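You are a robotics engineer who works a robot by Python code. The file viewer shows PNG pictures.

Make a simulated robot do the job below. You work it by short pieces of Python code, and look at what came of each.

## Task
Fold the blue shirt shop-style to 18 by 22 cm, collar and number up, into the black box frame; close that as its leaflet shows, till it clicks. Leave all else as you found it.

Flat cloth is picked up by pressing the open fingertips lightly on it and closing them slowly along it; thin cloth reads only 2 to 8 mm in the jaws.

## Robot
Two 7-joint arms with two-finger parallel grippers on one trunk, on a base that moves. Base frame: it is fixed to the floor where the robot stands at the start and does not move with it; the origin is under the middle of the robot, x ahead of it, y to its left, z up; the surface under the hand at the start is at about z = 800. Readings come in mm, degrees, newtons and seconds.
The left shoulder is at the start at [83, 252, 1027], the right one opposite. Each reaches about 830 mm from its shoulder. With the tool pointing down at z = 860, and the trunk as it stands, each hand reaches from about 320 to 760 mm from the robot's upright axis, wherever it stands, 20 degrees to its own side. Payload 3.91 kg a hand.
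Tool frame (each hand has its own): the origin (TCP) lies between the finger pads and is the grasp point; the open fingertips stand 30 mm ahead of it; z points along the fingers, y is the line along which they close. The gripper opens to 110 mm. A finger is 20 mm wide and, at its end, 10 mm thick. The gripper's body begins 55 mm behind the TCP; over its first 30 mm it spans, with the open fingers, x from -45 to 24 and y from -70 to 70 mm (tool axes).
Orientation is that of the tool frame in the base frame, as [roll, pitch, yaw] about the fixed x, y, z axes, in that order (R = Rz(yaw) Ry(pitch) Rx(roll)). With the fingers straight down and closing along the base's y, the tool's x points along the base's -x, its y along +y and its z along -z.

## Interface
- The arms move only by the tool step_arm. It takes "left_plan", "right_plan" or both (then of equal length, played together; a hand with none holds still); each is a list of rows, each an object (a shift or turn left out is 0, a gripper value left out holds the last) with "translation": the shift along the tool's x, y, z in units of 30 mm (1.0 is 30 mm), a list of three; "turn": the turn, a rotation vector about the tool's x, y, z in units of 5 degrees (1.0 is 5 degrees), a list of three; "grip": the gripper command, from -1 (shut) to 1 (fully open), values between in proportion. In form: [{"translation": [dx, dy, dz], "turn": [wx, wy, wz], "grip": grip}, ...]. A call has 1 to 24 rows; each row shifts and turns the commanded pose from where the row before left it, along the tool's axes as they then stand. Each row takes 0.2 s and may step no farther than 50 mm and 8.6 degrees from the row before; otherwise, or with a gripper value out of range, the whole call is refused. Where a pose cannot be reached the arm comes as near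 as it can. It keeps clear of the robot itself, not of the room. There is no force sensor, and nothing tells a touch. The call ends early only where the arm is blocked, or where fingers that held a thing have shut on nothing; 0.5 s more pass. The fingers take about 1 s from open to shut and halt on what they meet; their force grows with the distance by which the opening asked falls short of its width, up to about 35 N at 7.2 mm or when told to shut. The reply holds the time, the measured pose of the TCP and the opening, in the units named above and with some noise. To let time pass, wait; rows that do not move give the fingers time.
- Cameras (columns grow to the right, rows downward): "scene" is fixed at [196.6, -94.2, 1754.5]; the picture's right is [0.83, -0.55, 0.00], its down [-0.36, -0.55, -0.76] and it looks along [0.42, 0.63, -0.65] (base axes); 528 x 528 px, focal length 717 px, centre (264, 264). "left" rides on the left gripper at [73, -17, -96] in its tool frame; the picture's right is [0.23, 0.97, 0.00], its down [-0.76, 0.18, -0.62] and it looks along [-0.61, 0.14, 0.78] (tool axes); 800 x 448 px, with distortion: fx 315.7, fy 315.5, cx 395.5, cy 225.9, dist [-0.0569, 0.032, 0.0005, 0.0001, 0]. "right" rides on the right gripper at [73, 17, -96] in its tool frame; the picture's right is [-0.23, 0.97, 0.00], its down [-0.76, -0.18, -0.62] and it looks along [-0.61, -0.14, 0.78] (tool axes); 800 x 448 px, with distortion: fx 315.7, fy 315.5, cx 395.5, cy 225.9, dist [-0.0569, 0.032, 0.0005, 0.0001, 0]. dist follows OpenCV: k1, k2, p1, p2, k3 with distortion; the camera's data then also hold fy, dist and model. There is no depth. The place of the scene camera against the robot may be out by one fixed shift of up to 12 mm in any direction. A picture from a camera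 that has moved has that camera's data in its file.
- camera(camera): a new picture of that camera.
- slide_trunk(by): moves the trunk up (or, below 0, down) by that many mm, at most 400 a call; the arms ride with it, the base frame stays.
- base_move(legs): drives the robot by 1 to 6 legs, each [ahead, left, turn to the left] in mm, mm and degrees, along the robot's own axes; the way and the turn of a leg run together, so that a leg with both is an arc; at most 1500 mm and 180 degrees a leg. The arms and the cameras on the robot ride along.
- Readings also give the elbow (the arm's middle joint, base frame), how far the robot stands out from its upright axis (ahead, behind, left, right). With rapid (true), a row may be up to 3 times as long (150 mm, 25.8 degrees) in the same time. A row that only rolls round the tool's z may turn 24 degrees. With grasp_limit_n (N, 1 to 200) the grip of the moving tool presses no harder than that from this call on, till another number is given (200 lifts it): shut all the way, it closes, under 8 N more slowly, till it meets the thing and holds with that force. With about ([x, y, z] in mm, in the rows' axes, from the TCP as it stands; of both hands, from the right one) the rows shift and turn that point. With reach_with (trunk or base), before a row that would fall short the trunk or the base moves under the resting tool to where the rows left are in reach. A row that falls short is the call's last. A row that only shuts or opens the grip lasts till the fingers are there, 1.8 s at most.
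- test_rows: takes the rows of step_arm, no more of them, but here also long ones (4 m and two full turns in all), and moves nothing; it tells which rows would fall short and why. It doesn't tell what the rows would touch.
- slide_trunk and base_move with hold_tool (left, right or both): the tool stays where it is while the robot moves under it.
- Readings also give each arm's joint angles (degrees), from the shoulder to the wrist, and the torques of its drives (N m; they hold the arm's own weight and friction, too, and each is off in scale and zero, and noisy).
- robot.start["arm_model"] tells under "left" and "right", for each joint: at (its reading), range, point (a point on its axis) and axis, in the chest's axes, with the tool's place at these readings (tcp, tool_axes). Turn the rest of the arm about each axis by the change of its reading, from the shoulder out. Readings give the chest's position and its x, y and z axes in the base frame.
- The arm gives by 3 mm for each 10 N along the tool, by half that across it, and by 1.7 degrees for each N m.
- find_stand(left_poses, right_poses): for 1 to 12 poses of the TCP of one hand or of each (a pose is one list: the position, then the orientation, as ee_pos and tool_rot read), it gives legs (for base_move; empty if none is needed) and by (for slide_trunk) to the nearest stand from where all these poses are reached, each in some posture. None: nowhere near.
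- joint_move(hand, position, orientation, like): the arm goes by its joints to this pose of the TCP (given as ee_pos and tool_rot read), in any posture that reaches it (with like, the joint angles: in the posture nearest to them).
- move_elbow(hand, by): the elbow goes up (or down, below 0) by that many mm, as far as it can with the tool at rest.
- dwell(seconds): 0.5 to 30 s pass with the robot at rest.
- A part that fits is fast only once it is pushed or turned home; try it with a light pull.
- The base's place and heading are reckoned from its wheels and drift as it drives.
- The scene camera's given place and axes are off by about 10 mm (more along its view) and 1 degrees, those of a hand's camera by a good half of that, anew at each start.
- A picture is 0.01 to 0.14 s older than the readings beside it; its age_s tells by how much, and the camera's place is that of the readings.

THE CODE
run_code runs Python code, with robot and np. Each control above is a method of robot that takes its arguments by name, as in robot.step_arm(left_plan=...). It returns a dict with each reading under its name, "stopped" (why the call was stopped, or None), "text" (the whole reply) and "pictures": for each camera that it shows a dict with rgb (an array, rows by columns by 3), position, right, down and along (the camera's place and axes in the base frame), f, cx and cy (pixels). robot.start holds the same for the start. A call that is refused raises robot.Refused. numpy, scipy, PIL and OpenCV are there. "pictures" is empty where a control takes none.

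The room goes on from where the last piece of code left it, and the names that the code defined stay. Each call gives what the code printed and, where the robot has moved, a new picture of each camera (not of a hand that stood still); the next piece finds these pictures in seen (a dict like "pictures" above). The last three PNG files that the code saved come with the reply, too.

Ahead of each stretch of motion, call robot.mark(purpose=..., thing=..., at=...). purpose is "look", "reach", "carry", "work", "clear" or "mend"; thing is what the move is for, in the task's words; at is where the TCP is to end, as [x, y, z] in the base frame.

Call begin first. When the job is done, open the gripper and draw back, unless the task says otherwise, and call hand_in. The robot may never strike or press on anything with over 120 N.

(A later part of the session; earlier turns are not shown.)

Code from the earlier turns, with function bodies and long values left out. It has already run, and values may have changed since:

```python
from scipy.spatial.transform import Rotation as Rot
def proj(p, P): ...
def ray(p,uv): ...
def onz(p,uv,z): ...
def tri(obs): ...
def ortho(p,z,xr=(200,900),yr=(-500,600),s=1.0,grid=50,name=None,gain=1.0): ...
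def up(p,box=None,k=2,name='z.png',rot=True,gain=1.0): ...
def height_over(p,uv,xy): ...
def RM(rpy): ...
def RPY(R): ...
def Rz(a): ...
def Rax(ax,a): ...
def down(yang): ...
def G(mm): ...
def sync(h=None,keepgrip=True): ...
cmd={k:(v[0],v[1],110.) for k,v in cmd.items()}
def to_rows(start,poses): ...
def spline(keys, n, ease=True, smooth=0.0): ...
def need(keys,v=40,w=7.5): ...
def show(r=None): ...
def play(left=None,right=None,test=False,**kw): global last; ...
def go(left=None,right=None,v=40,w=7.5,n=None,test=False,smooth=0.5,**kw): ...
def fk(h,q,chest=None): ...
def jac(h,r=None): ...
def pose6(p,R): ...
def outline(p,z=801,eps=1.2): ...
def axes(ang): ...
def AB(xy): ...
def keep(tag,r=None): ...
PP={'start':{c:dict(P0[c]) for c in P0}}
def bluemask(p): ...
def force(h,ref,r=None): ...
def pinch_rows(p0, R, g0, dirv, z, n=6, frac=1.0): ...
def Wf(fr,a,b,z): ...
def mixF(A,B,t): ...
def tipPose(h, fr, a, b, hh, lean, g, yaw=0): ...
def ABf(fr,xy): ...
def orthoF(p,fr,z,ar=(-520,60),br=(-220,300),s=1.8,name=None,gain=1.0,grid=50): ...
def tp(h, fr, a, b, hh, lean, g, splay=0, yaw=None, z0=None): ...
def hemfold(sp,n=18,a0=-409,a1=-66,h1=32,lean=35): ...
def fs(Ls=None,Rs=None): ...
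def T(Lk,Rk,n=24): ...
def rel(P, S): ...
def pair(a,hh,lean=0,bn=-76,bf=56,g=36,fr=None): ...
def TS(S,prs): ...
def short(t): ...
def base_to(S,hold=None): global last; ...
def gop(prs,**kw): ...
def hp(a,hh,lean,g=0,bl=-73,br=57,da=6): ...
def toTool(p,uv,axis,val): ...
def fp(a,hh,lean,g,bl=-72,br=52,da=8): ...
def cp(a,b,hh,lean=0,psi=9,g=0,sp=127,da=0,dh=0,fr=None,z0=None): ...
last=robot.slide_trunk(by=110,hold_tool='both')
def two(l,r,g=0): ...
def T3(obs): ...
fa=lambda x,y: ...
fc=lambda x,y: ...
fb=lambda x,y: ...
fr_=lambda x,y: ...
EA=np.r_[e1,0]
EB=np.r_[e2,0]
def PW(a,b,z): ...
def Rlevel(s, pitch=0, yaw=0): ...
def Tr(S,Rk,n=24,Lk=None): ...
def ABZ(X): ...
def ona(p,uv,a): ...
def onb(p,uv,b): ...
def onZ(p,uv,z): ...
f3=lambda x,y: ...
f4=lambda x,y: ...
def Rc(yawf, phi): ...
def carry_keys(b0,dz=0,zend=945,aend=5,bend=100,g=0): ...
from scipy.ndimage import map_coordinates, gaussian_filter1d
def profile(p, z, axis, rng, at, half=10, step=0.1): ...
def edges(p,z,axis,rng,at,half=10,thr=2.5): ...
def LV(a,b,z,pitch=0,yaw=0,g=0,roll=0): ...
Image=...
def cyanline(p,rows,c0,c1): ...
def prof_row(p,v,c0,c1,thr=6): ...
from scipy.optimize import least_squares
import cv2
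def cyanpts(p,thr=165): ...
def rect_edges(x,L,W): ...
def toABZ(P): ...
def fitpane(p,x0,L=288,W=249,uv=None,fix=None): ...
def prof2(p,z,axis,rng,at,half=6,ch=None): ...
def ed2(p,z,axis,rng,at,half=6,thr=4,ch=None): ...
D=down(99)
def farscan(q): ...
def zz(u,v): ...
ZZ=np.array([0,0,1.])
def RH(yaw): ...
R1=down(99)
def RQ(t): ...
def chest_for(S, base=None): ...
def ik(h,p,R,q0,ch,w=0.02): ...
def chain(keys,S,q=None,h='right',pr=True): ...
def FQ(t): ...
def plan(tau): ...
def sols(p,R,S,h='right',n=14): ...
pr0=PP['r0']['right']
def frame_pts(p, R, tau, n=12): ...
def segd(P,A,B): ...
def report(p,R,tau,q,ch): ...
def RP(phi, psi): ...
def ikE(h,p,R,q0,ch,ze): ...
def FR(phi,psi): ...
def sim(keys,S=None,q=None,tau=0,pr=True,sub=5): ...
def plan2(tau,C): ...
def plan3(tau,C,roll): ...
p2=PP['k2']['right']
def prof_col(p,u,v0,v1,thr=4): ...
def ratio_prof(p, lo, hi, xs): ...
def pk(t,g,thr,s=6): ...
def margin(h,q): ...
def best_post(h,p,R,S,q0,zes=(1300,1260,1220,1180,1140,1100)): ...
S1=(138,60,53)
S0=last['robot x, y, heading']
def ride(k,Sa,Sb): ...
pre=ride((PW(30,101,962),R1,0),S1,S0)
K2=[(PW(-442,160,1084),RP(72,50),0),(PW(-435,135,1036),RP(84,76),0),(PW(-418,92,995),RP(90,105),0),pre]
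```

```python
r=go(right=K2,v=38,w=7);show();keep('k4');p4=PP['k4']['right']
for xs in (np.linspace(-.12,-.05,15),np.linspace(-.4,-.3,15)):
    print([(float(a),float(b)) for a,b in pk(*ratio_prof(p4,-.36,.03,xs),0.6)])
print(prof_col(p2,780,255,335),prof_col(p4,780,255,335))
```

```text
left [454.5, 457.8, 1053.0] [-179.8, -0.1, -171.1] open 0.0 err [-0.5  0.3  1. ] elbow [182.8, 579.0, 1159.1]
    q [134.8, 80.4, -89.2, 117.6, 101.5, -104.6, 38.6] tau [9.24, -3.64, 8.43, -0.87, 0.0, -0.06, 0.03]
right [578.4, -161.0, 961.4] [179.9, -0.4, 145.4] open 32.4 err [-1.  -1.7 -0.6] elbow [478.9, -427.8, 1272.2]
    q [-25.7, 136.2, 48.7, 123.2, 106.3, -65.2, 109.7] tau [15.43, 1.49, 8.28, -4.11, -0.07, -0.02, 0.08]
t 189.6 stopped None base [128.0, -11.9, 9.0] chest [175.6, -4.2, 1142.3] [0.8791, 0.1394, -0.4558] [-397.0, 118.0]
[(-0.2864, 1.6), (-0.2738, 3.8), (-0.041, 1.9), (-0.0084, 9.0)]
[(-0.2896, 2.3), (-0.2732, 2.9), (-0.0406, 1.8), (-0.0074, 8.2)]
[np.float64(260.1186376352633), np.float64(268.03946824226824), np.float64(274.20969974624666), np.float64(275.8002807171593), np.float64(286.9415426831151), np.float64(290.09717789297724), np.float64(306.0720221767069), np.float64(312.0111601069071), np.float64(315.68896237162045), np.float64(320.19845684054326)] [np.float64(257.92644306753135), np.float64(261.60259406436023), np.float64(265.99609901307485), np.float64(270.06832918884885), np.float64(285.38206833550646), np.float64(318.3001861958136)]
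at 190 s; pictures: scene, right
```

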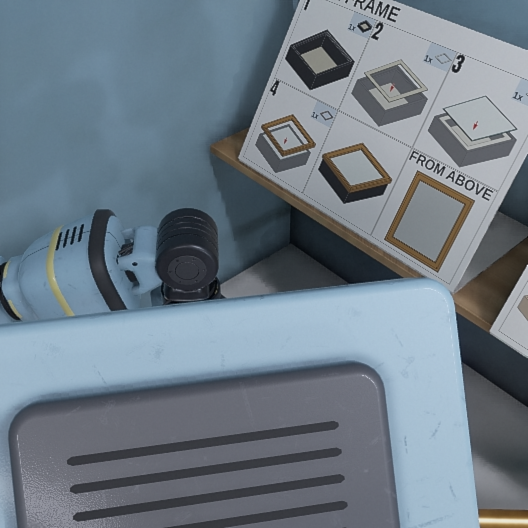

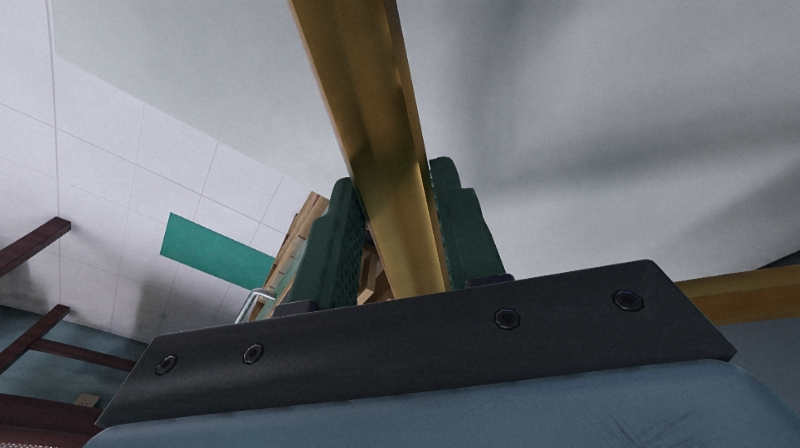

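```python
robot.mark(purpose="carry",thing="gilt front of the frame",at=[float(x) for x in PW(30,101,962)])
cL=cmd['left'];cR=cmd['right']
base_to(S1,hold='left');show();keep('k5')
print(cmd['right'][2],cmd['left'][2],ABZ(cmd['right'][0]),ABZ(cmd['left'][0]))
up(PP['k5']['left'],None,2,'/tmp/z1.png',rot=False)
up(PP['k5']['right'],None,2,'/tmp/z2.png',rot=False)
```

```text
left [455.4, 457.0, 1052.7] [-179.8, -0.2, -171.4] open 0.0 err [0. 0. 0.] elbow [158.9, 534.1, 1208.9]
    q [130.5, 8.2, -88.9, 80.2, 102.8, -95.2, 28.5] tau [18.91, 1.64, 8.76, -1.01, -0.01, -0.05, 0.09]
right [565.8, 263.9, 961.4] [-179.9, 0.1, -170.8] open 32.4 err [0. 0. 0.] elbow [679.1, 3.1, 1270.8]
    q [-25.7, 136.3, 49.1, 123.2, 105.9, -65.7, 110.2] tau [15.42, 1.89, 8.06, -3.83, -0.15, 0.06, 0.08]
t 196.4 stopped None base [137.7, 58.2, 52.9] chest [167.1, 98.0, 1140.9] [0.5373, 0.7085, -0.4575] [-396.0, 119.0]
0.0 0.0 [ 26.4 101.2 961.4] [ 234.4   22.3 1052.7]
at 196 s; pictures: scene, right, z1.png, z2.png
```

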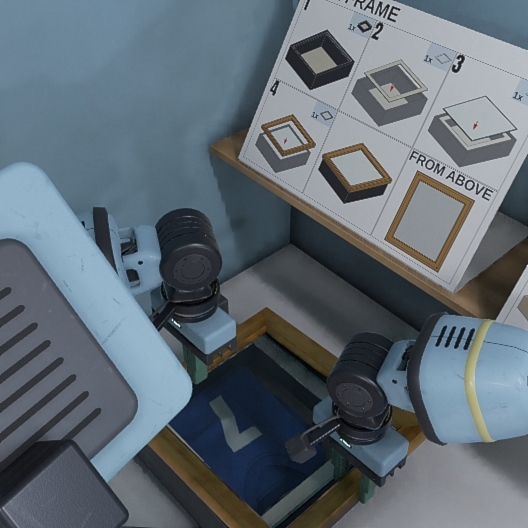

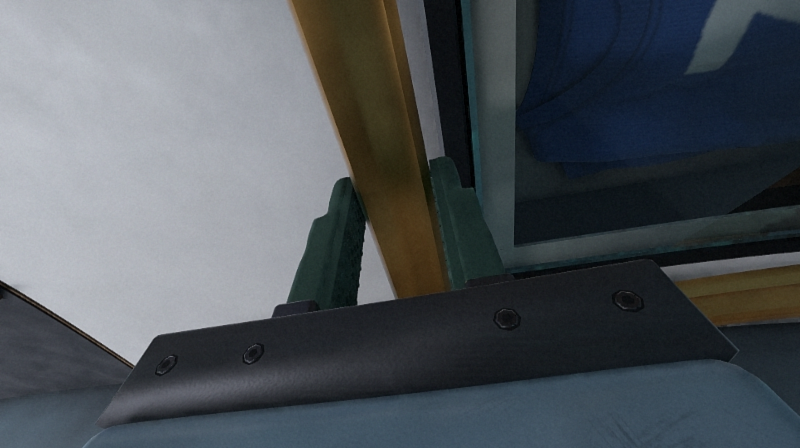

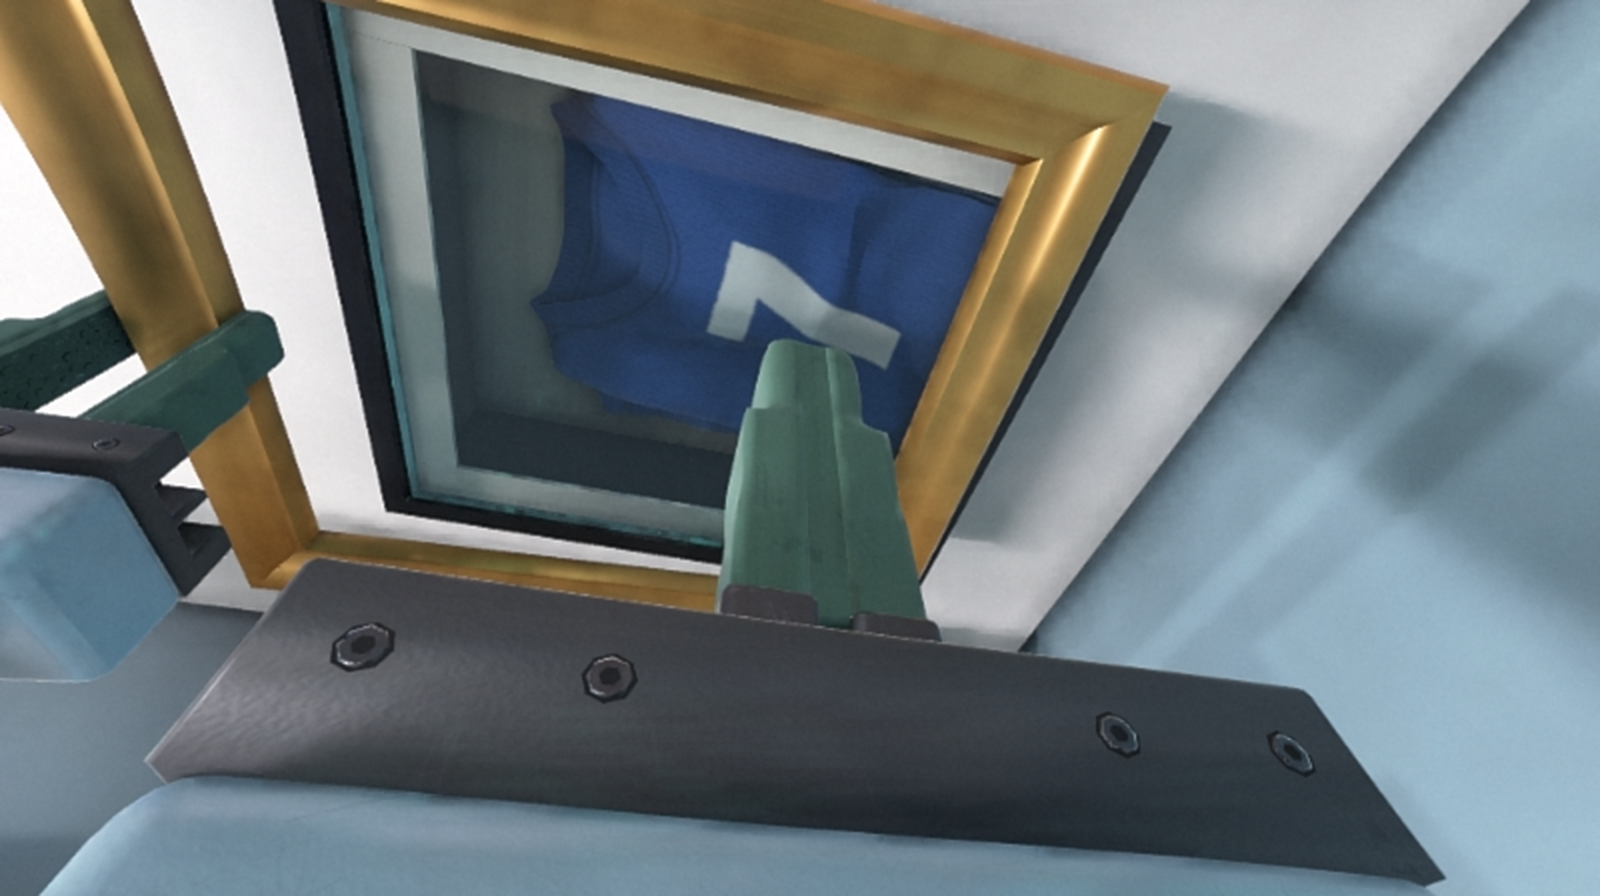

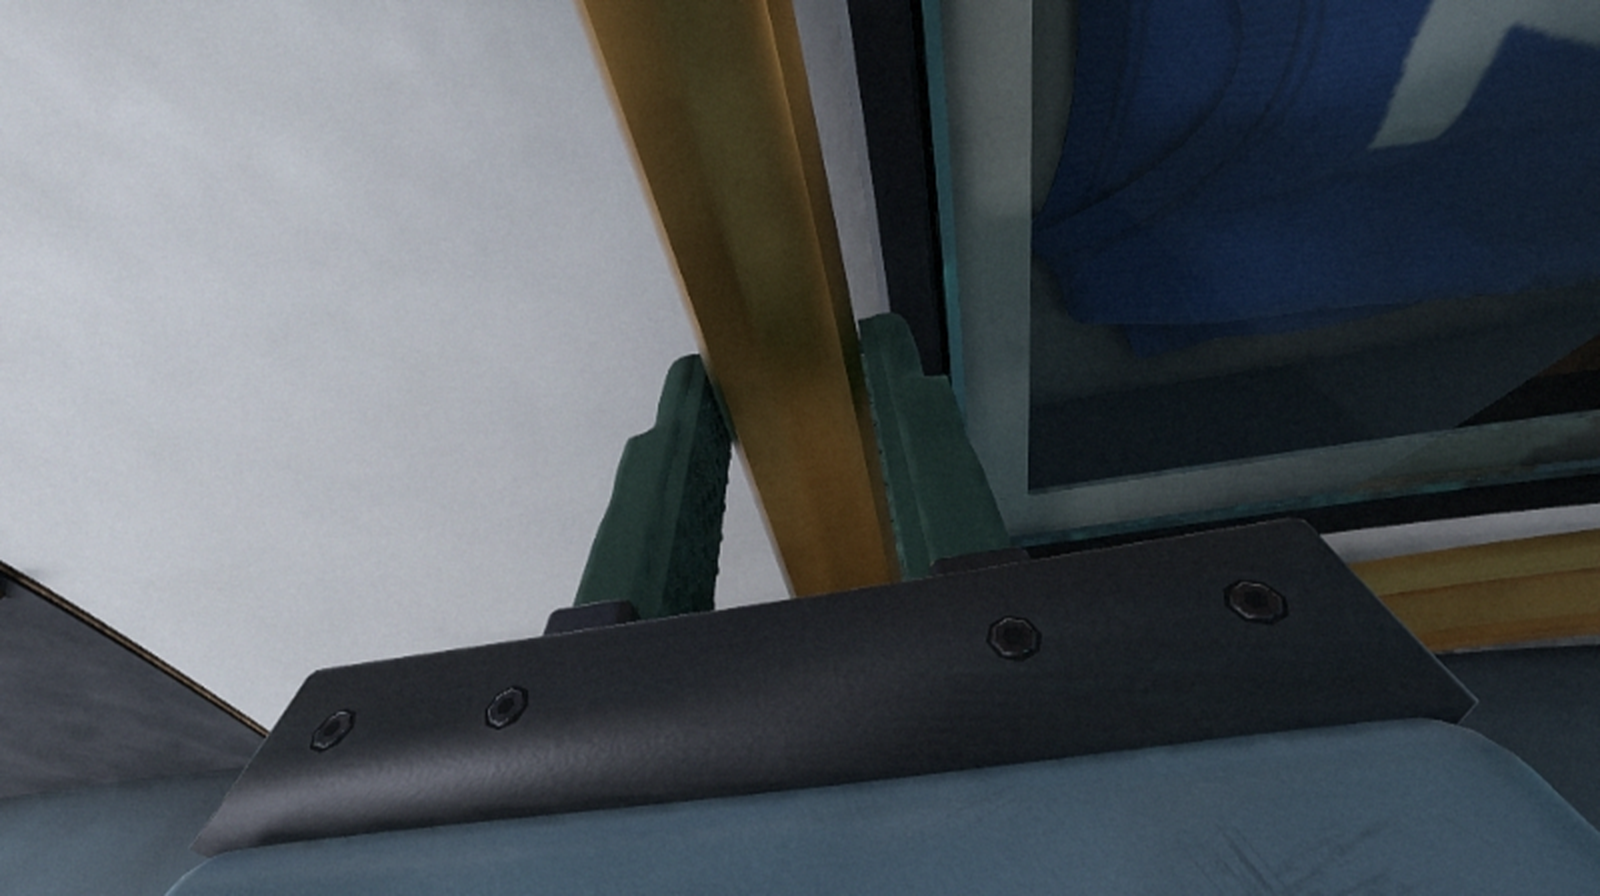

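```python
def rectC(x,L,W):
    R=Rot.from_euler('xyz',x[3:6],degrees=True).as_matrix()
    return np.array([[-L/2,-W/2,0],[-L/2,W/2,0],[L/2,W/2,0],[L/2,-W/2,0]])@R.T+x[:3]
def fromABZ(X): return np.array([PW(*v) for v in np.atleast_2d(X)])
def find_edge(p,A,B,rng_=(0.03,.97),n=40,win=4,ch=None,thr=3):
    im=p['rgb'].astype(float);out=[]
    for t in np.linspace(*rng_,n):
        P=A+(B-A)*t;uv=proj(p,fromABZ([P,P+(B-A)*0.002]));u=uv[0];d=uv[1]-uv[0];d/=np.linalg.norm(d);nn=np.array([-d[1],d[0]])
        if not(4<u[0]<im.shape[1]-5 and 4<u[1]<im.shape[0]-5): continue
        s=np.arange(-win-2,win+2.01,0.1);G=0
        for k in (-2,-1,0,1,2):
            q=u+k*d+s[:,None]*nn;G=G+np.array([map_coordinates(im[...,c],[q[:,1],q[:,0]],order=1,mode='nearest') for c in range(3)])/5
        dg=gaussian_filter1d(G,7,axis=1,order=1)*10
        m=np.linalg.norm(dg,axis=0) if ch is None else np.abs(np.array(ch)@dg)
        m[np.abs(s)>win]=0;i=m.argmax()
        if m[i]>thr and abs(s[i])<win-0.15: out.append(u+s[i]*nn)
    return np.array(out)
def dirs(p,uv):
    Dd=ray(p,uv);Dd=Dd/np.linalg.norm(Dd,axis=1)[:,None];return np.stack([Dd@EA,Dd@EB,Dd[:,2]],1),np.array(ABZ(p['position']))
def fit_rect(p,x0,L,W,spans,free=(0,1,2,3,4,5),freeL=False,ch=None,wins=(5,2.5,1.5),draw=None):
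    x=np.r_[x0,L].astype(float);fr=list(free)+([6] if freeL else [])
    for win in wins:
        C=rectC(x,x[6],W);obs=[]
        for i,sp in spans:
            uv=find_edge(p,C[i],C[(i+1)%4],sp,win=win,ch=ch)
            if len(uv): obs.append((i,uv)+dirs(p,uv))
        def res(y):
            xx=x.copy();xx[fr]=y;C=rectC(xx,xx[6],W);o=[]
            for i,uv,Dd,O in obs:
                n=np.cross(C[i]-O,C[(i+1)%4]-O);o.append(Dd@n/np.linalg.norm(n)*315)
            return np.concatenate(o)
        s=least_squares(res,x[fr],loss='cauchy',f_scale=0.3);x[fr]=s.x
    if draw is not None:
        for i,uv,_,_ in obs:
            for u in uv: cv2.circle(draw,(int(round((u[0]+.5)*2-.5)),int(round((u[1]+.5)*2-.5))),2,(255,0,0),-1)
    return x,np.median(np.abs(s.fun)),[len(o[1]) for o in obs]
pk1=PP['k1']['left'];p5=PP['k5']['left']
dr=cv2.resize(pk1['rgb'],(1600,896))
BS=[(0,(.1,.97)),(1,(.03,.7)),(2,(.3,.97)),(3,(.03,.5))]
xb1=fit_rect(pk1,[209,102,888,0,0,.4],320,283,BS,freeL=True,draw=dr);print('box k1',np.round(xb1[0],2),xb1[1:])
Image.fromarray(dr).save('/tmp/z1.png')
dr=cv2.resize(p5['rgb'],(1600,896))
for k,uv_ in (('near-far corner',(319/2,532/2)),('far-near corner',(1026/2,163/2)),('a',(133/2,2/2)),('b',(330/2,2/2)),('c',(905/2,450/2)),('d',(715/2,578/2))): print(k,np.round(onZ(p5,uv_,931),1))
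```

```text
box k1 [208.3 104.2 886.8   0.4   0.6   0.5 323.6] (np.float64(0.022750571894403764), [38, 35, 40, 38])
near-far corner [ 36.3 220.5 931. ]
far-near corner [303.8 -16.5 931. ]
a [ 38.3   1.  931. ]
b [ 91.  -12.7 931. ]
c [304.3 105.7 931. ]
d [235.6 208.8 931. ]
at 196 s; pictures: z1.png
```

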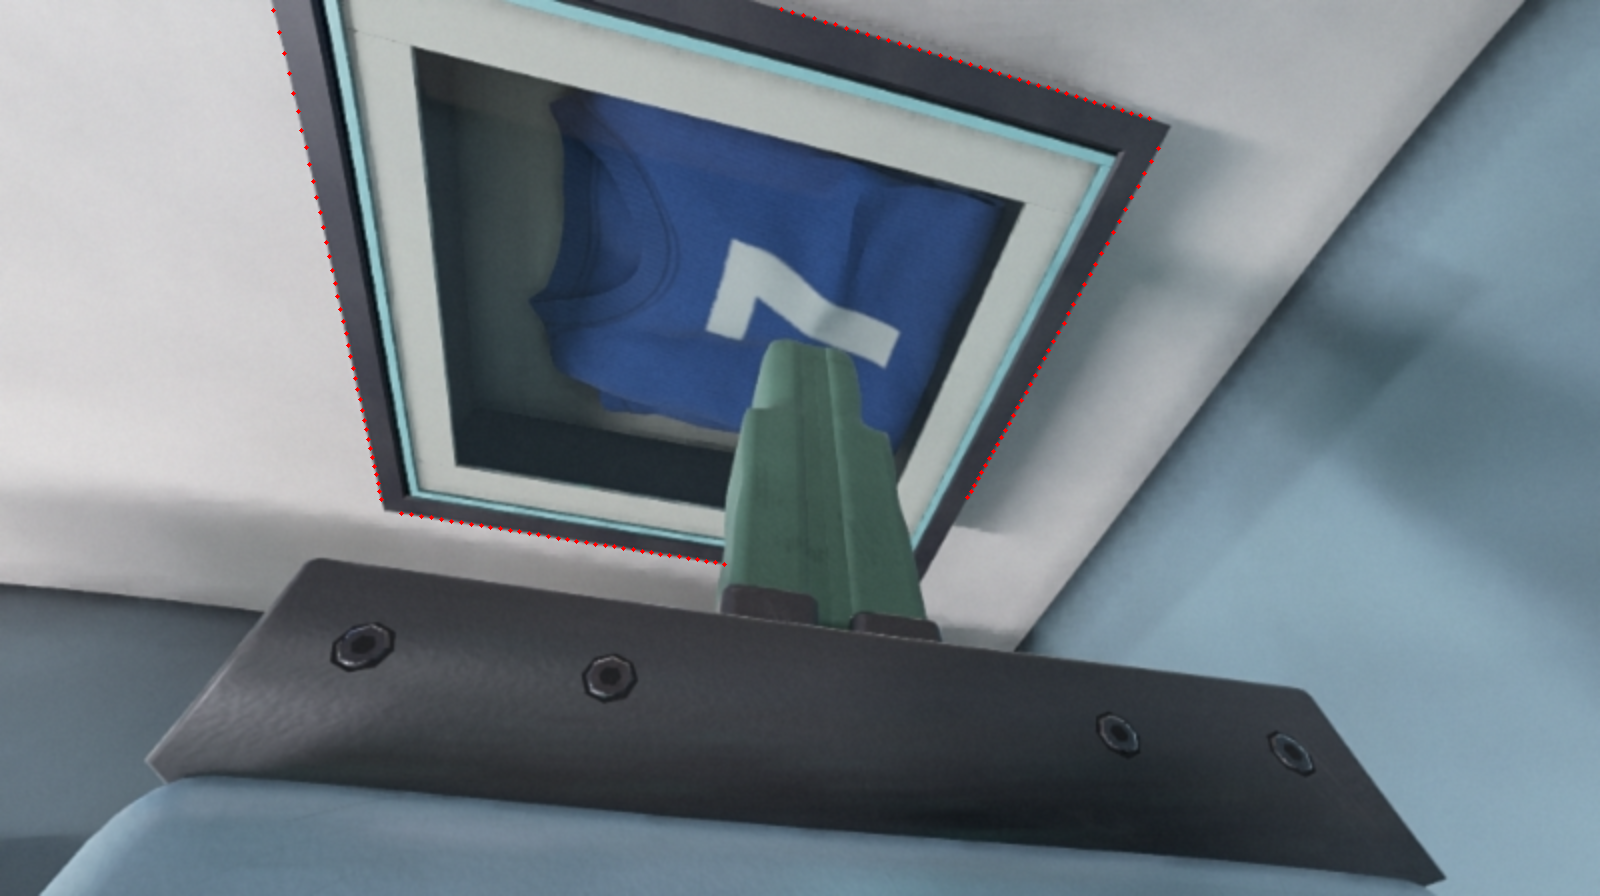

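```python
xb1=fit_rect(pk1,[208,103,889.6,.4,.6,.5],320,280,BS);print('box k1',np.round(xb1[0],2),xb1[1:])
dr=cv2.resize(p5['rgb'],(1600,896))
BS5=[(0,(.1,.97)),(1,(.03,.68)),(2,(.35,.97))]
np.set_printoptions(precision=2,suppress=True)
xb5=fit_rect(p5,xb1[0][:6]+[0,0,0,0,0,0],320,280,BS5,free=(0,1,2,4,5),draw=dr);print('box k5',xb5)
FS=[(0,(.08,.38)),(0,(.62,.97)),(1,(.03,.7)),(2,(.5,.97)),(3,(.03,.75))]
x0=np.array([170,99,929,0,1,-1.])
for W in (228,230):
    xf5=fit_rect(p5,x0,268,W,FS,freeL=True,wins=(8,6,4,2,1.2),draw=dr if W==228 else None);print('front',W,xf5)
Image.fromarray(dr).save('/tmp/z1.png')
```

```text
box k1 [208.4 102.5 889.7   0.4   0.6   0.5 320. ] (np.float64(0.025939389003331214), [38, 35, 40, 38])
box k5 (array([207.52, 102.76, 890.06,   0.41,   0.48,   0.7 , 320.  ]), np.float64(0.026730891735400917), [38, 36, 40])
front 228 (array([172.09, 101.27, 924.94,   0.62,   2.97,  -0.23, 268.7 ]), np.float64(0.04280827590329617), [40, 40, 40, 40, 40])
front 230 (array([171.69, 102.59, 922.99,   0.62,   2.97,  -0.23, 271.04]), np.float64(0.04326231920873892), [40, 40, 40, 40, 40])
at 196 s; pictures: z1.png
```

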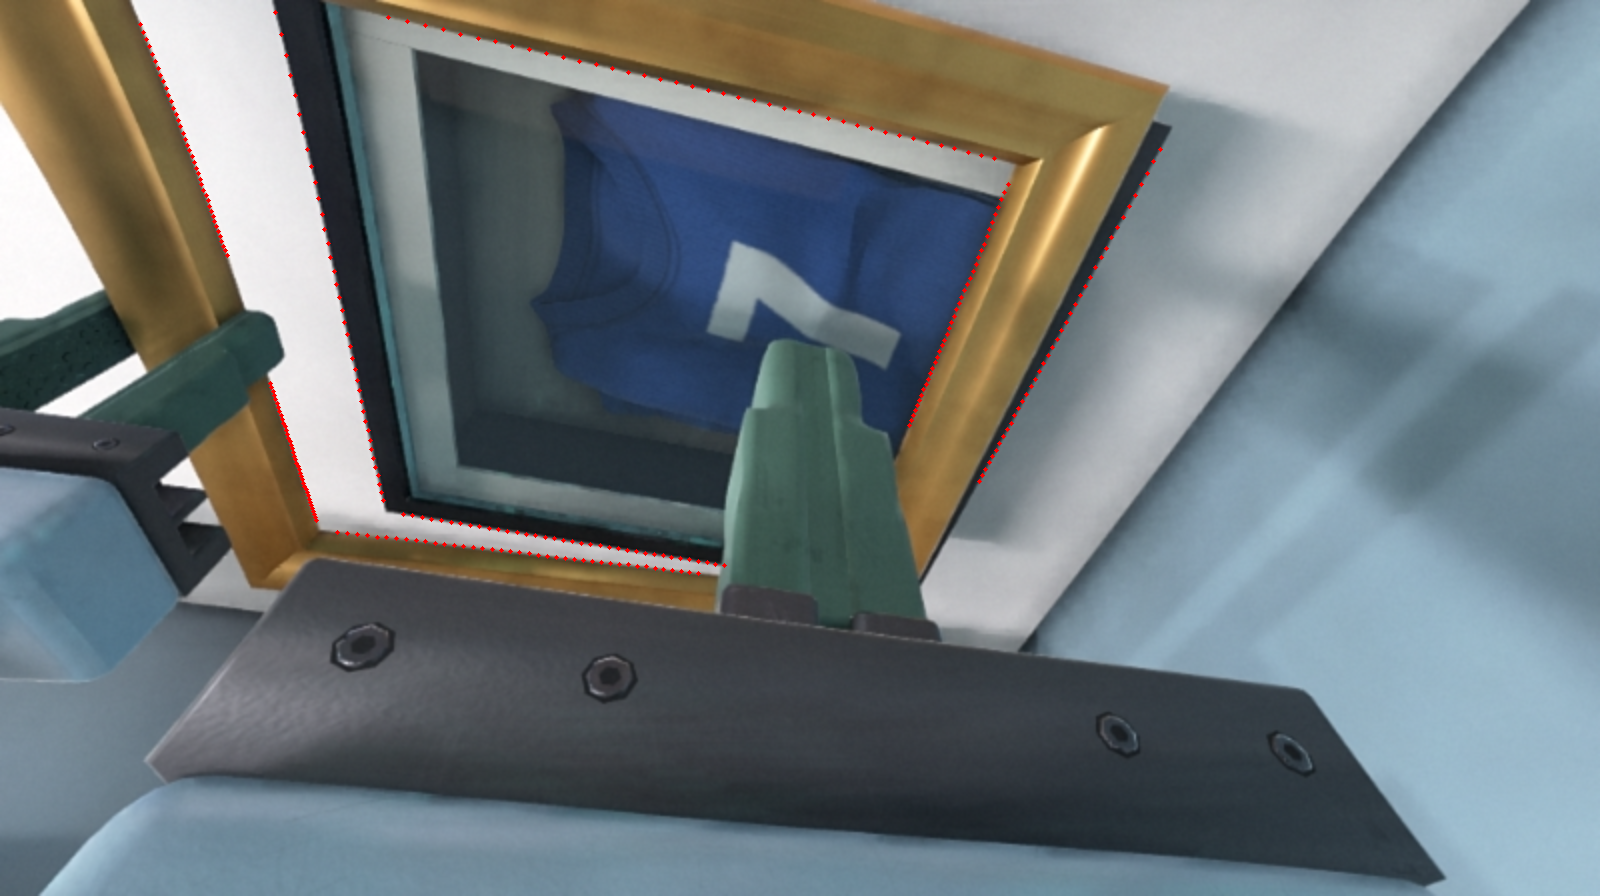

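```python
M3=np.stack([EA,EB,ZZ],1)
def Rx6(x): return Rot.from_euler('xyz',x[3:6],degrees=True).as_matrix()
def retarget(k,xnow,xwant):
    dR=M3@Rx6(xwant)@Rx6(xnow).T@M3.T
    return (PW(*xwant[:3])+dR@(k[0]-PW(*xnow[:3])),dR@k[1],k[2])
WF,LF=225,265.2
xf=fit_rect(p5,xf5[0][:6]+[1,-3,5,0,0,0],LF,WF,FS,wins=(4,2,1.2))[0];print(xf)
xb=xb5[0]
want=np.r_[xb[:2],xb[2]+15.5,xb[3],xb[4]+0.4,xb[5]]
tgt=retarget(cmd['right'],xf,want);print(ABZ(tgt[0]),RPY(tgt[1]))
mid=(tgt[0]+[0,0,10]-4*EA,tgt[1],0)
r=go(right=[mid,tgt],v=18,test=True)
if 'every row' in r['text']:
    go(right=[mid,tgt],v=18);show();keep('k6');p6=PP['k6']['left']
    dr=cv2.resize(p6['rgb'],(1600,896))
    xf6=fit_rect(p6,want,LF,WF,[(0,(.08,.36)),(0,(.64,.97)),(1,(.03,.5)),(2,(.45,.97)),(3,(.03,.75))],wins=(4,2,1.2),draw=dr);print(xf6,want)
    Image.fromarray(dr).save('/tmp/z1.png')
    up(PP['k6']['scene'],(100,280,450,528),4,'/tmp/z2.png',rot=False,gain=1.4)
```

```text
[172.68  99.29 927.86   0.63   2.96  -0.23 265.2 ]
[ 60.1  102.37 933.75] [ 178.01   -0.12 -171.73]
every row is in reach
left [455.2, 457.2, 1052.9] [-179.8, -0.2, -171.3] open 0.0 err [-0.2  0.2  0.2] elbow [158.9, 534.1, 1208.9]
    q [130.6, 8.2, -88.9, 80.2, 102.8, -95.3, 28.5] tau [18.86, 1.0, 8.69, -1.14, 0.02, -0.05, 0.05]
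right [561.0, 297.2, 933.9] [178.1, -0.1, -171.5] open 32.4 err [-0.71 -0.17  0.15] elbow [684.9, 33.1, 1241.1]
    q [-34.8, 138.9, 54.5, 118.6, 100.9, -64.7, 113.2] tau [17.31, 0.34, 8.45, -2.98, -0.14, 0.21, 0.09]
t 197.9 stopped None base [137.7, 58.2, 52.9] chest [167.0, 98.1, 1140.4] [0.537, 0.7081, -0.4584] [-396.0, 119.0]
(array([206.87, 101.26, 905.04,   0.47,   0.79,   0.29, 265.2 ]), np.float64(0.045904776661888975), [40, 40, 40, 40, 40]) [207.52 102.76 905.56   0.41   0.88   0.7 ]
at 198 s; pictures: scene, right, z1.png, z2.png
```

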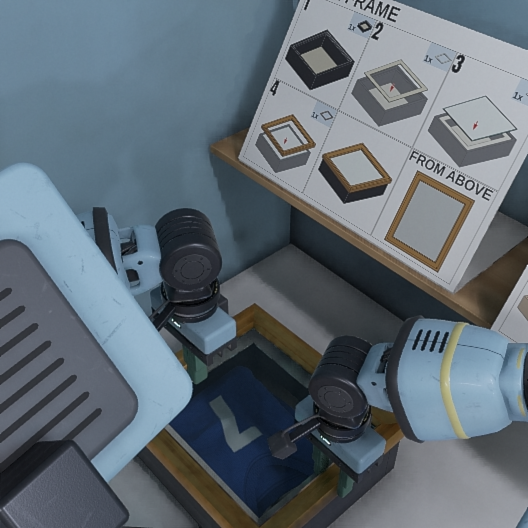

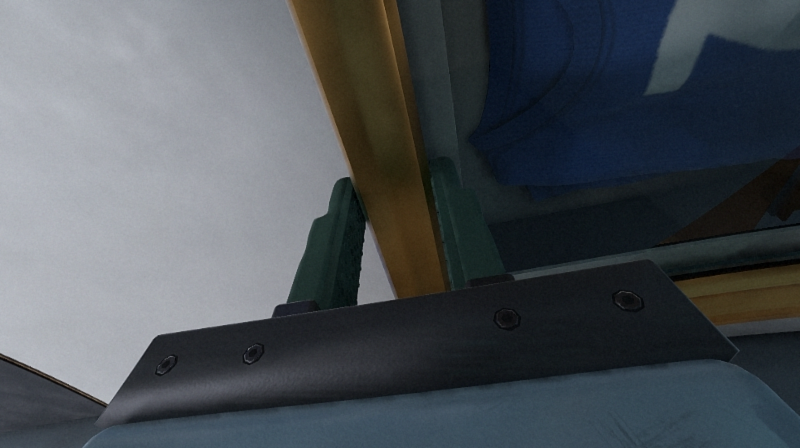

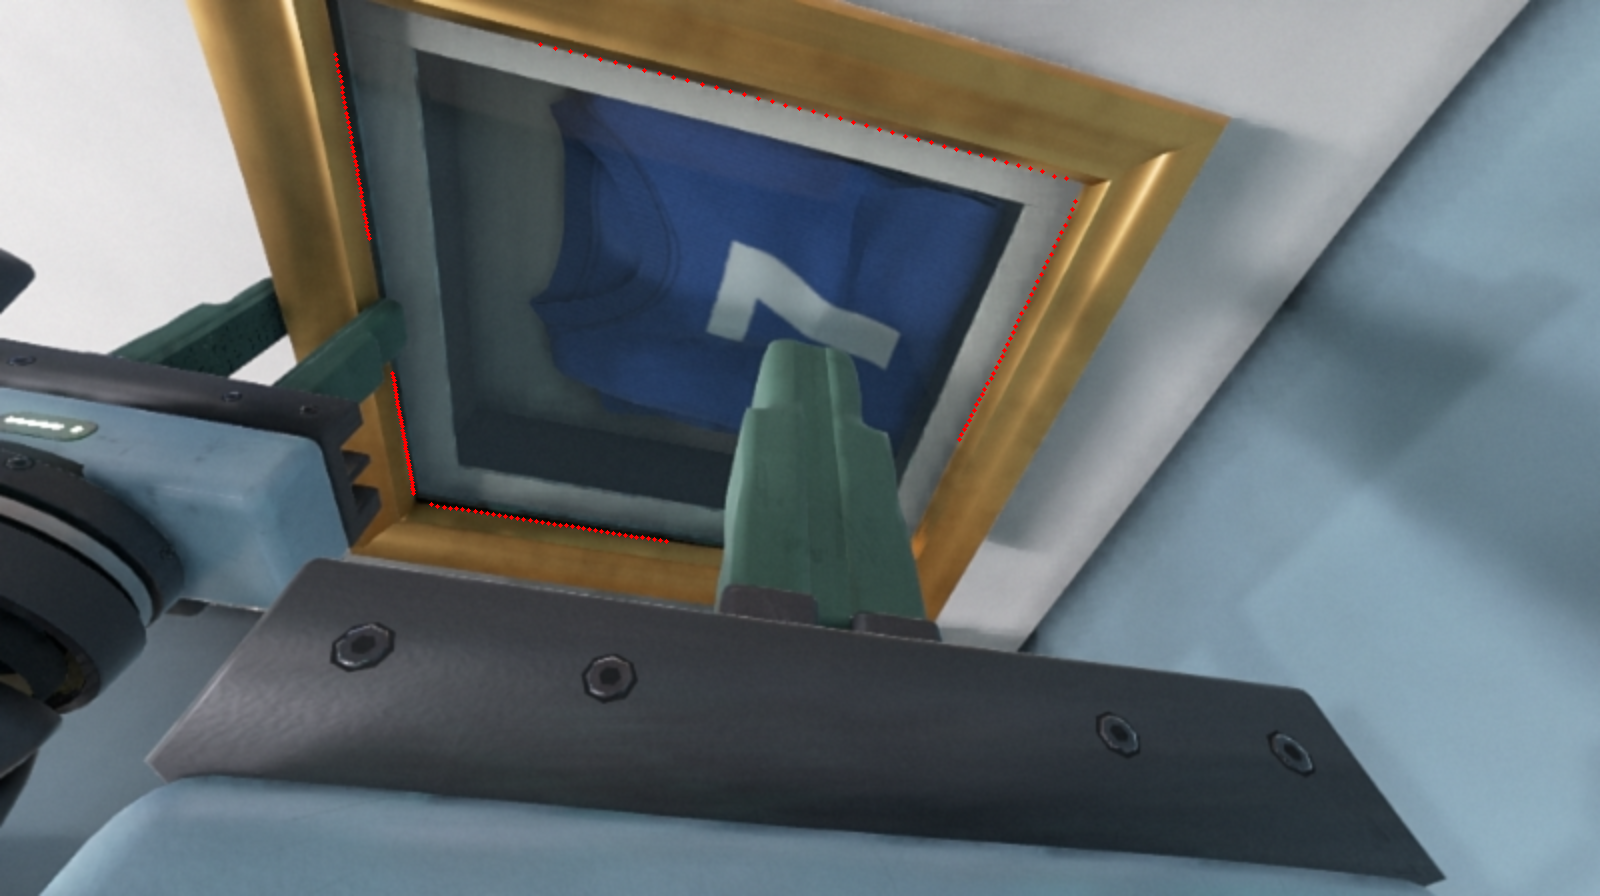

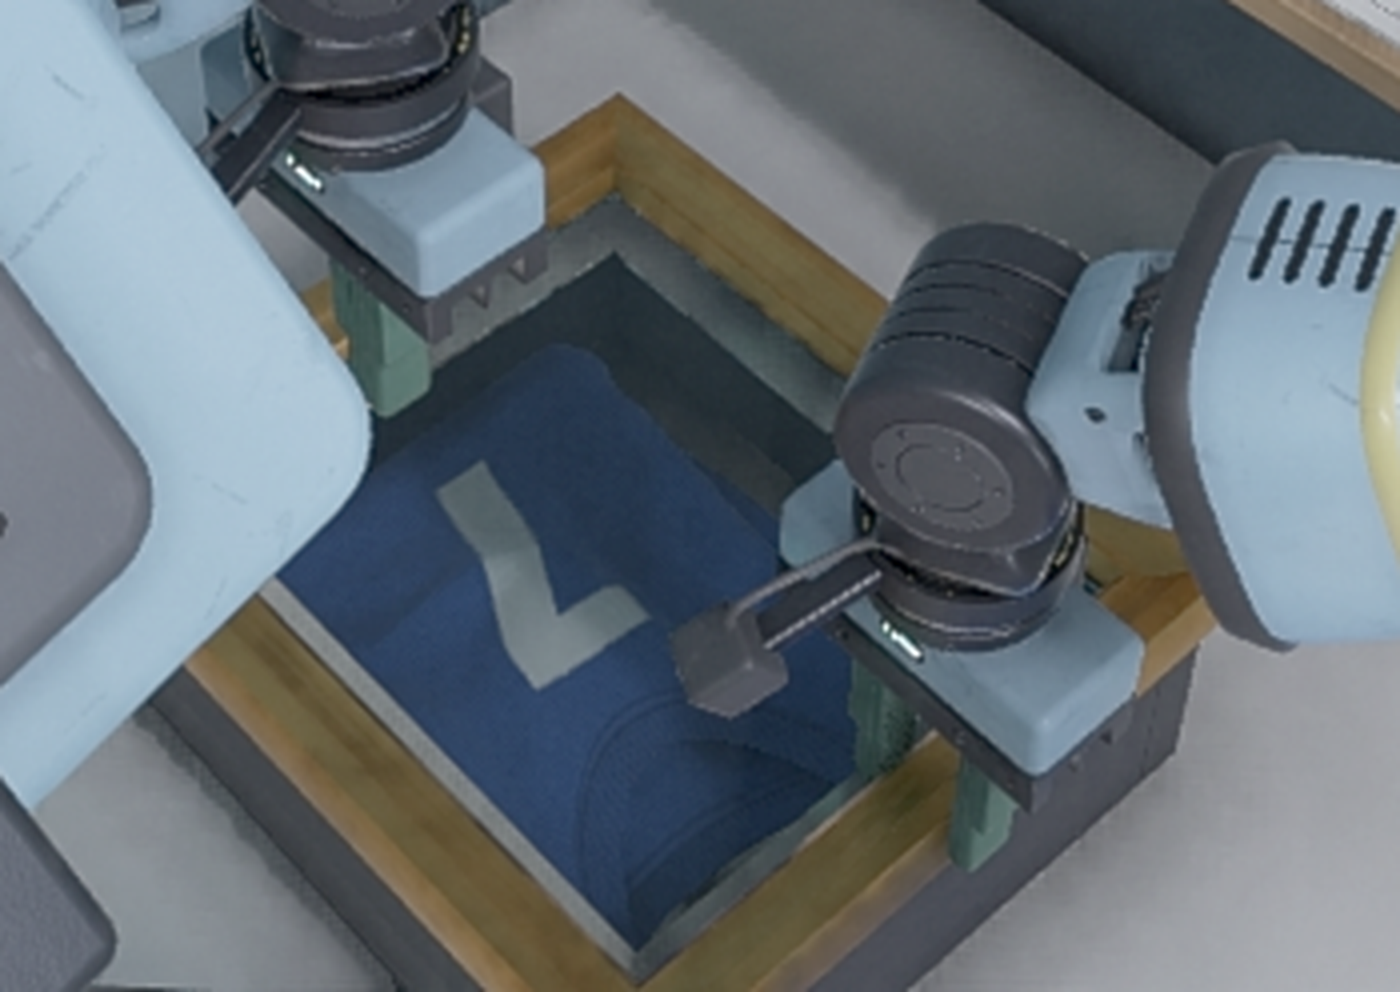

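```python
def plane_of(p,A,B,span,win=3,n=30,ch=None):
    uv=find_edge(p,A,B,span,n=n,win=win,ch=ch);Dd,O=dirs(p,uv);return Dd,O,uv
def line_at(Dd,O,z,R=np.eye(3),c=np.zeros(3)):
    d=Dd@R;o=(O-c)@R;return o+d*((z-o[2])/d[:,2])[:,None]
# box frame from the k1 picture (box fully seen)
def matwin(p,xbx,sp):
    R=Rx6(xbx);c=xbx[:3];out=[]
    C=np.array([[-116,-99,-6.5],[-116,98,-6.5],[118,98,-6.5],[118,-99,-6.5]])@R.T+c
    for i,s in sp:
        Dd,O,uv=plane_of(p,C[i],C[(i+1)%4],s,win=4.5);X=line_at(Dd,O,-3.5 if i==3 else -6.5,R,c)
        k=0 if i in (0,2) else 1;co=np.polyfit(X[:,1-k],X[:,k],1);out.append((i,round(co[1],2),round(np.degrees(co[0]),2),round(np.std(np.polyval(co,X[:,1-k])-X[:,k]),2)))
    return out
MS=[(0,(.05,.95)),(1,(.05,.6)),(2,(.3,.95)),(3,(.05,.95))]
print('k1',matwin(pk1,xb1[0],MS));print('k5',matwin(p5,xb5[0],[MS[0],MS[1],MS[3]]));print('k6',matwin(p6,xb5[0],MS))
ps=PP['k6']['scene']
R=Rx6(xb5[0]);c=xb5[0][:3]
def scene_pt(uv,z): Dd,O=dirs(ps,np.array([uv]));return line_at(Dd,O,z,R,c)[0]
print(scene_pt((100+614/4-.375,280+253/4-.375),-6.5),scene_pt((100+620/4-.375,280+197/4-.375),14.5))
print((rectC(xf6[0],LF,WF)-c)@R)
up(ps,(225,300,305,380),14,'/tmp/z1.png',rot=False,gain=1.6)
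```

```text
k1 [(0, np.float64(-119.75), np.float64(-0.05), np.float64(0.06)), (1, np.float64(101.65), np.float64(-0.32), np.float64(0.53)), (2, np.float64(121.0), np.float64(0.1), np.float64(0.08)), (3, np.float64(-99.24), np.float64(-0.01), np.float64(0.05))]
k5 [(0, np.float64(-119.07), np.float64(-0.21), np.float64(0.27)), (1, np.float64(100.62), np.float64(-0.31), np.float64(0.32)), (3, np.float64(-99.03), np.float64(-0.03), np.float64(0.03))]
k6 [(0, np.float64(-118.69), np.float64(-0.04), np.float64(0.16)), (1, np.float64(101.05), np.float64(-0.12), np.float64(0.38)), (2, np.float64(121.34), np.float64(0.27), np.float64(0.15)), (3, np.float64(-98.98), np.float64(-0.02), np.float64(0.05))]
[133.41 107.69  -6.5 ] [140.26 117.5   14.5 ]
[[-134.2  -112.93   15.59]
 [-132.59  112.06   15.83]
 [ 132.6   110.16   14.38]
 [ 130.99 -114.83   14.14]]
at 198 s; pictures: z1.png
```

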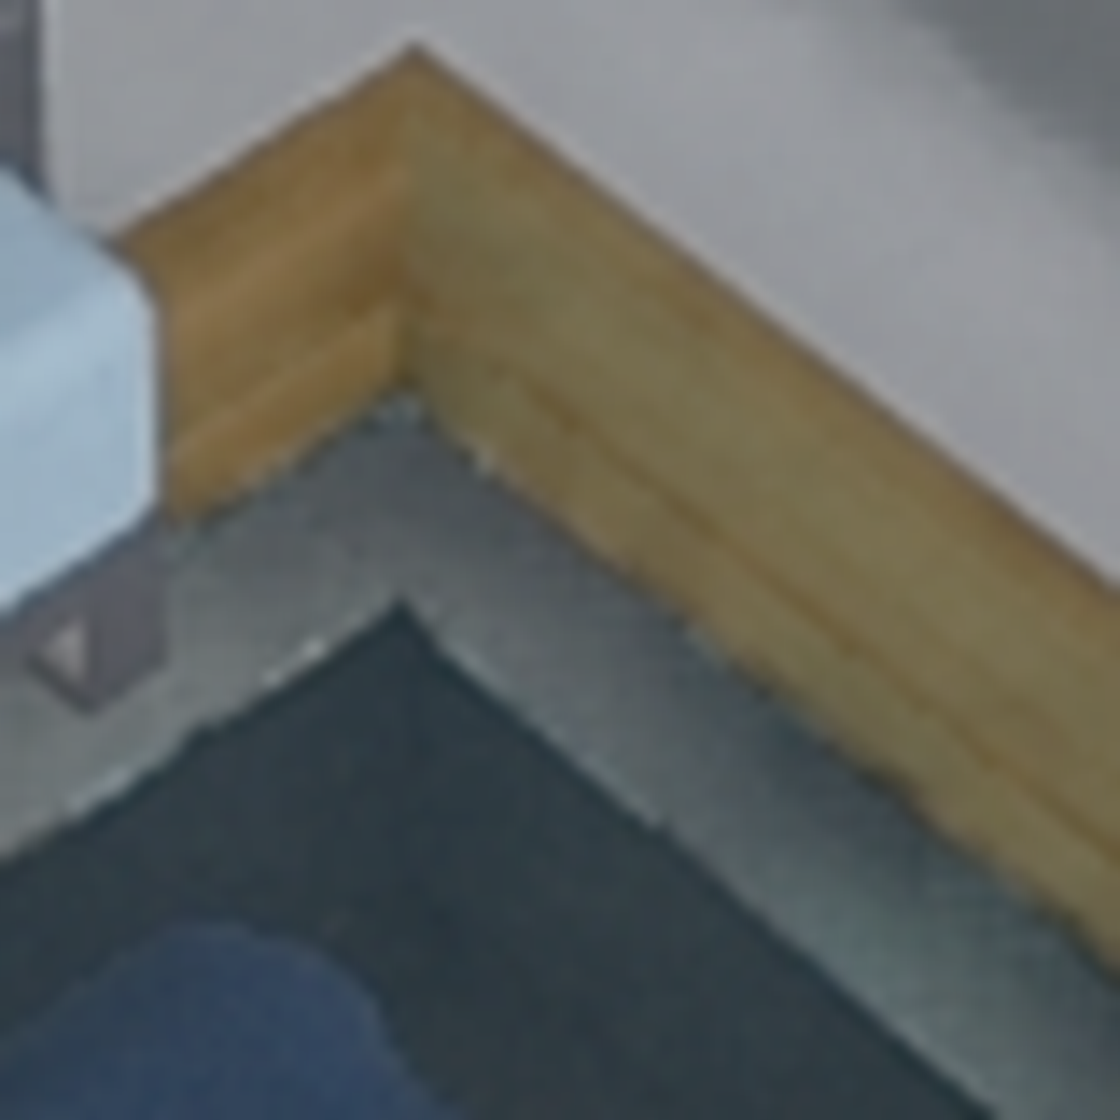

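```python
uvM=(225+403/14-.5,300+598/14-.5);uvF=(225+403/14-.5,300+387/14-.5)
m=scene_pt(uvM,-6.5);off=np.array([121.2,101,-6.5])-m;print(m,off)
OL=(np.array(ABZ(p6['position']))-c)@R;FL=((rectC(xf6[0],LF,WF)-c)@R)[2]
for z in (11,13,14.4,16,18):
    print(z,scene_pt(uvF,z)+off, OL+(FL-OL)*(z-OL[2])/(FL[2]-OL[2]))
```

```text
[134.35 108.86  -6.5 ] [-13.15  -7.86   0.  ]
11 [134.18 112.78  11.  ] [134.34 113.76  11.  ]
13 [132.69 111.54  13.  ] [133.31 111.63  13.  ]
14.4 [131.64 110.67  14.4 ] [132.59 110.14  14.4 ]
16 [130.45 109.67  16.  ] [131.77 108.44  16.  ]
18 [128.95 108.42  18.  ] [130.75 106.31  18.  ]
at 198 s; pictures: none, as the robot has not moved
```

```python
WF,LF=226,266.3
FS2=[(0,(.08,.36)),(0,(.64,.97)),(1,(.03,.5)),(2,(.45,.97)),(3,(.03,.75))]
xf=fit_rect(p6,xf6[0][:6]+[0,.7,-1,0,0,0],LF,WF,FS2,wins=(2,1.2))[0];print(xf)
xbx=np.array([208.1,102.85,890.06,0.41,0.5,0.7])
want=np.r_[xbx[:2],xbx[2]+11.8,xbx[3],xbx[4]+0.3,xbx[5]]
tgt=retarget(cmd['right'],xf,want);print(ABZ(tgt[0]),RPY(tgt[1]))
play(right=[tgt,tgt]);show();keep('k7');p7=PP['k7']['left'];ref7=last
def relfit(tag,guess,spans=None):
    p=dict(PP[tag]['left'])
    for k in ('position','right','down','along'): p[k]=p6[k]
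    x,e,n=fit_rect(p,guess,LF,WF,spans or FS2,wins=(3,2,1.2))
    Cb=(rectC(x,LF,WF)-xbx[:3])@Rx6(xbx)
    print(tag,x[:6],round(e,3),n,'mat',[float(v[1]) for v in matwin(p,xbx,MS)]);print('  corners off',(Cb-np.array([[-LF/2,-WF/2,0],[-LF/2,WF/2,0],[LF/2,WF/2,0],[LF/2,-WF/2,0]])).round(1).tolist())
    return x
relfit('k6',xf[:6]);xf7=relfit('k7',want)
```

```text
[206.83 101.91 904.01   0.44   0.81   0.3  266.3 ]
[ 61.36 102.29 931.57] [ 178.     -0.15 -172.14]
left [455.2, 457.3, 1052.7] [-179.8, -0.2, -171.3] open 0.0 err [-0.2  0.3  0. ] elbow [158.9, 534.1, 1208.9]
    q [130.6, 8.2, -88.9, 80.2, 102.8, -95.2, 28.5] tau [18.67, 1.04, 8.74, -1.23, 0.01, -0.04, 0.03]
right [561.3, 298.4, 931.3] [178.1, -0.2, -172.0] open 32.4 err [-0.13 -0.21 -0.27] elbow [685.1, 34.9, 1240.1]
    q [-35.0, 139.2, 54.3, 118.4, 100.7, -64.3, 113.7] tau [16.55, 0.28, 8.48, -3.5, -0.18, 0.17, 0.05]
t 198.4 stopped None base [137.7, 58.2, 52.9] chest [166.9, 98.2, 1140.4] [0.537, 0.7081, -0.4584] [-396.0, 119.0]
k6 [206.82 101.92 904.01   0.45   0.81   0.3 ] 0.049 [40, 40, 40, 40, 40] mat [-119.23, 100.94, 120.78, -99.07]
  corners off [[-2.2, 0.1, 14.6], [-0.6, 0.1, 14.7], [-0.6, -1.8, 13.3], [-2.2, -1.8, 13.2]]
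k7 [208.09 103.46 902.01   0.36   0.95   0.83] 0.101 [40, 40, 40, 40, 40] mat [-119.3, 101.1, 120.83, -99.04]
  corners off [[0.1, 0.4, 13.1], [-0.3, 0.4, 12.9], [-0.4, 1.0, 10.8], [0.1, 1.0, 11.0]]
at 198 s; pictures: scene
```

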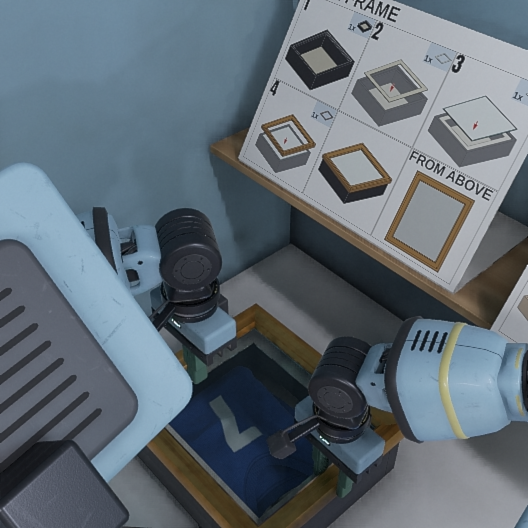

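```python
w1=np.r_[xf7[0]+0.1,xf7[1]-0.55,xf7[2]-1.0,xf7[3],xf7[4],xf7[5]-0.08]
t1=retarget(cmd['right'],xf7,w1)
play(right=[t1,(t1[0]-[0,0,3],t1[1],0),(t1[0]-[0,0,6],t1[1],0)]);show();keep('k8')
print(force('right',ref7))
xf8=relfit('k8',w1-[0,0,5,0,0,0])
up(PP['k8']['left'],None,2,'/tmp/z1.png',rot=False)
```

```text
left [455.2, 457.3, 1052.7] [-179.8, -0.2, -171.3] open 0.0 err [-0.2  0.3  0. ] elbow [157.9, 534.0, 1209.0]
    q [130.6, 8.2, -88.9, 80.2, 102.8, -95.2, 28.5] tau [18.89, 1.13, 8.79, -1.1, 0.01, -0.03, 0.06]
right [560.5, 298.0, 924.1] [178.1, -0.2, -171.9] open 32.4 err [-0.57 -0.65 -0.47] elbow [685.2, 37.0, 1238.1]
    q [-35.7, 139.5, 53.8, 118.4, 99.9, -63.5, 114.1] tau [17.01, 0.53, 8.45, -2.71, -0.17, 0.12, 0.16]
t 199.2 stopped None base [137.7, 58.2, 52.9] chest [166.9, 98.1, 1140.4] [0.537, 0.7082, -0.4584] [-396.0, 119.0]
[ 1.13  1.67 -1.69]
k8 [207.84 102.69 894.97   0.37   0.82   0.74] 0.073 [40, 40, 40, 40, 40] mat [-119.33, 101.14, 120.89, -98.93]
  corners off [[-0.2, -0.2, 5.7], [-0.4, -0.2, 5.6], [-0.4, -0.0, 4.1], [-0.2, -0.0, 4.2]]
at 199 s; pictures: scene, right, z1.png
```

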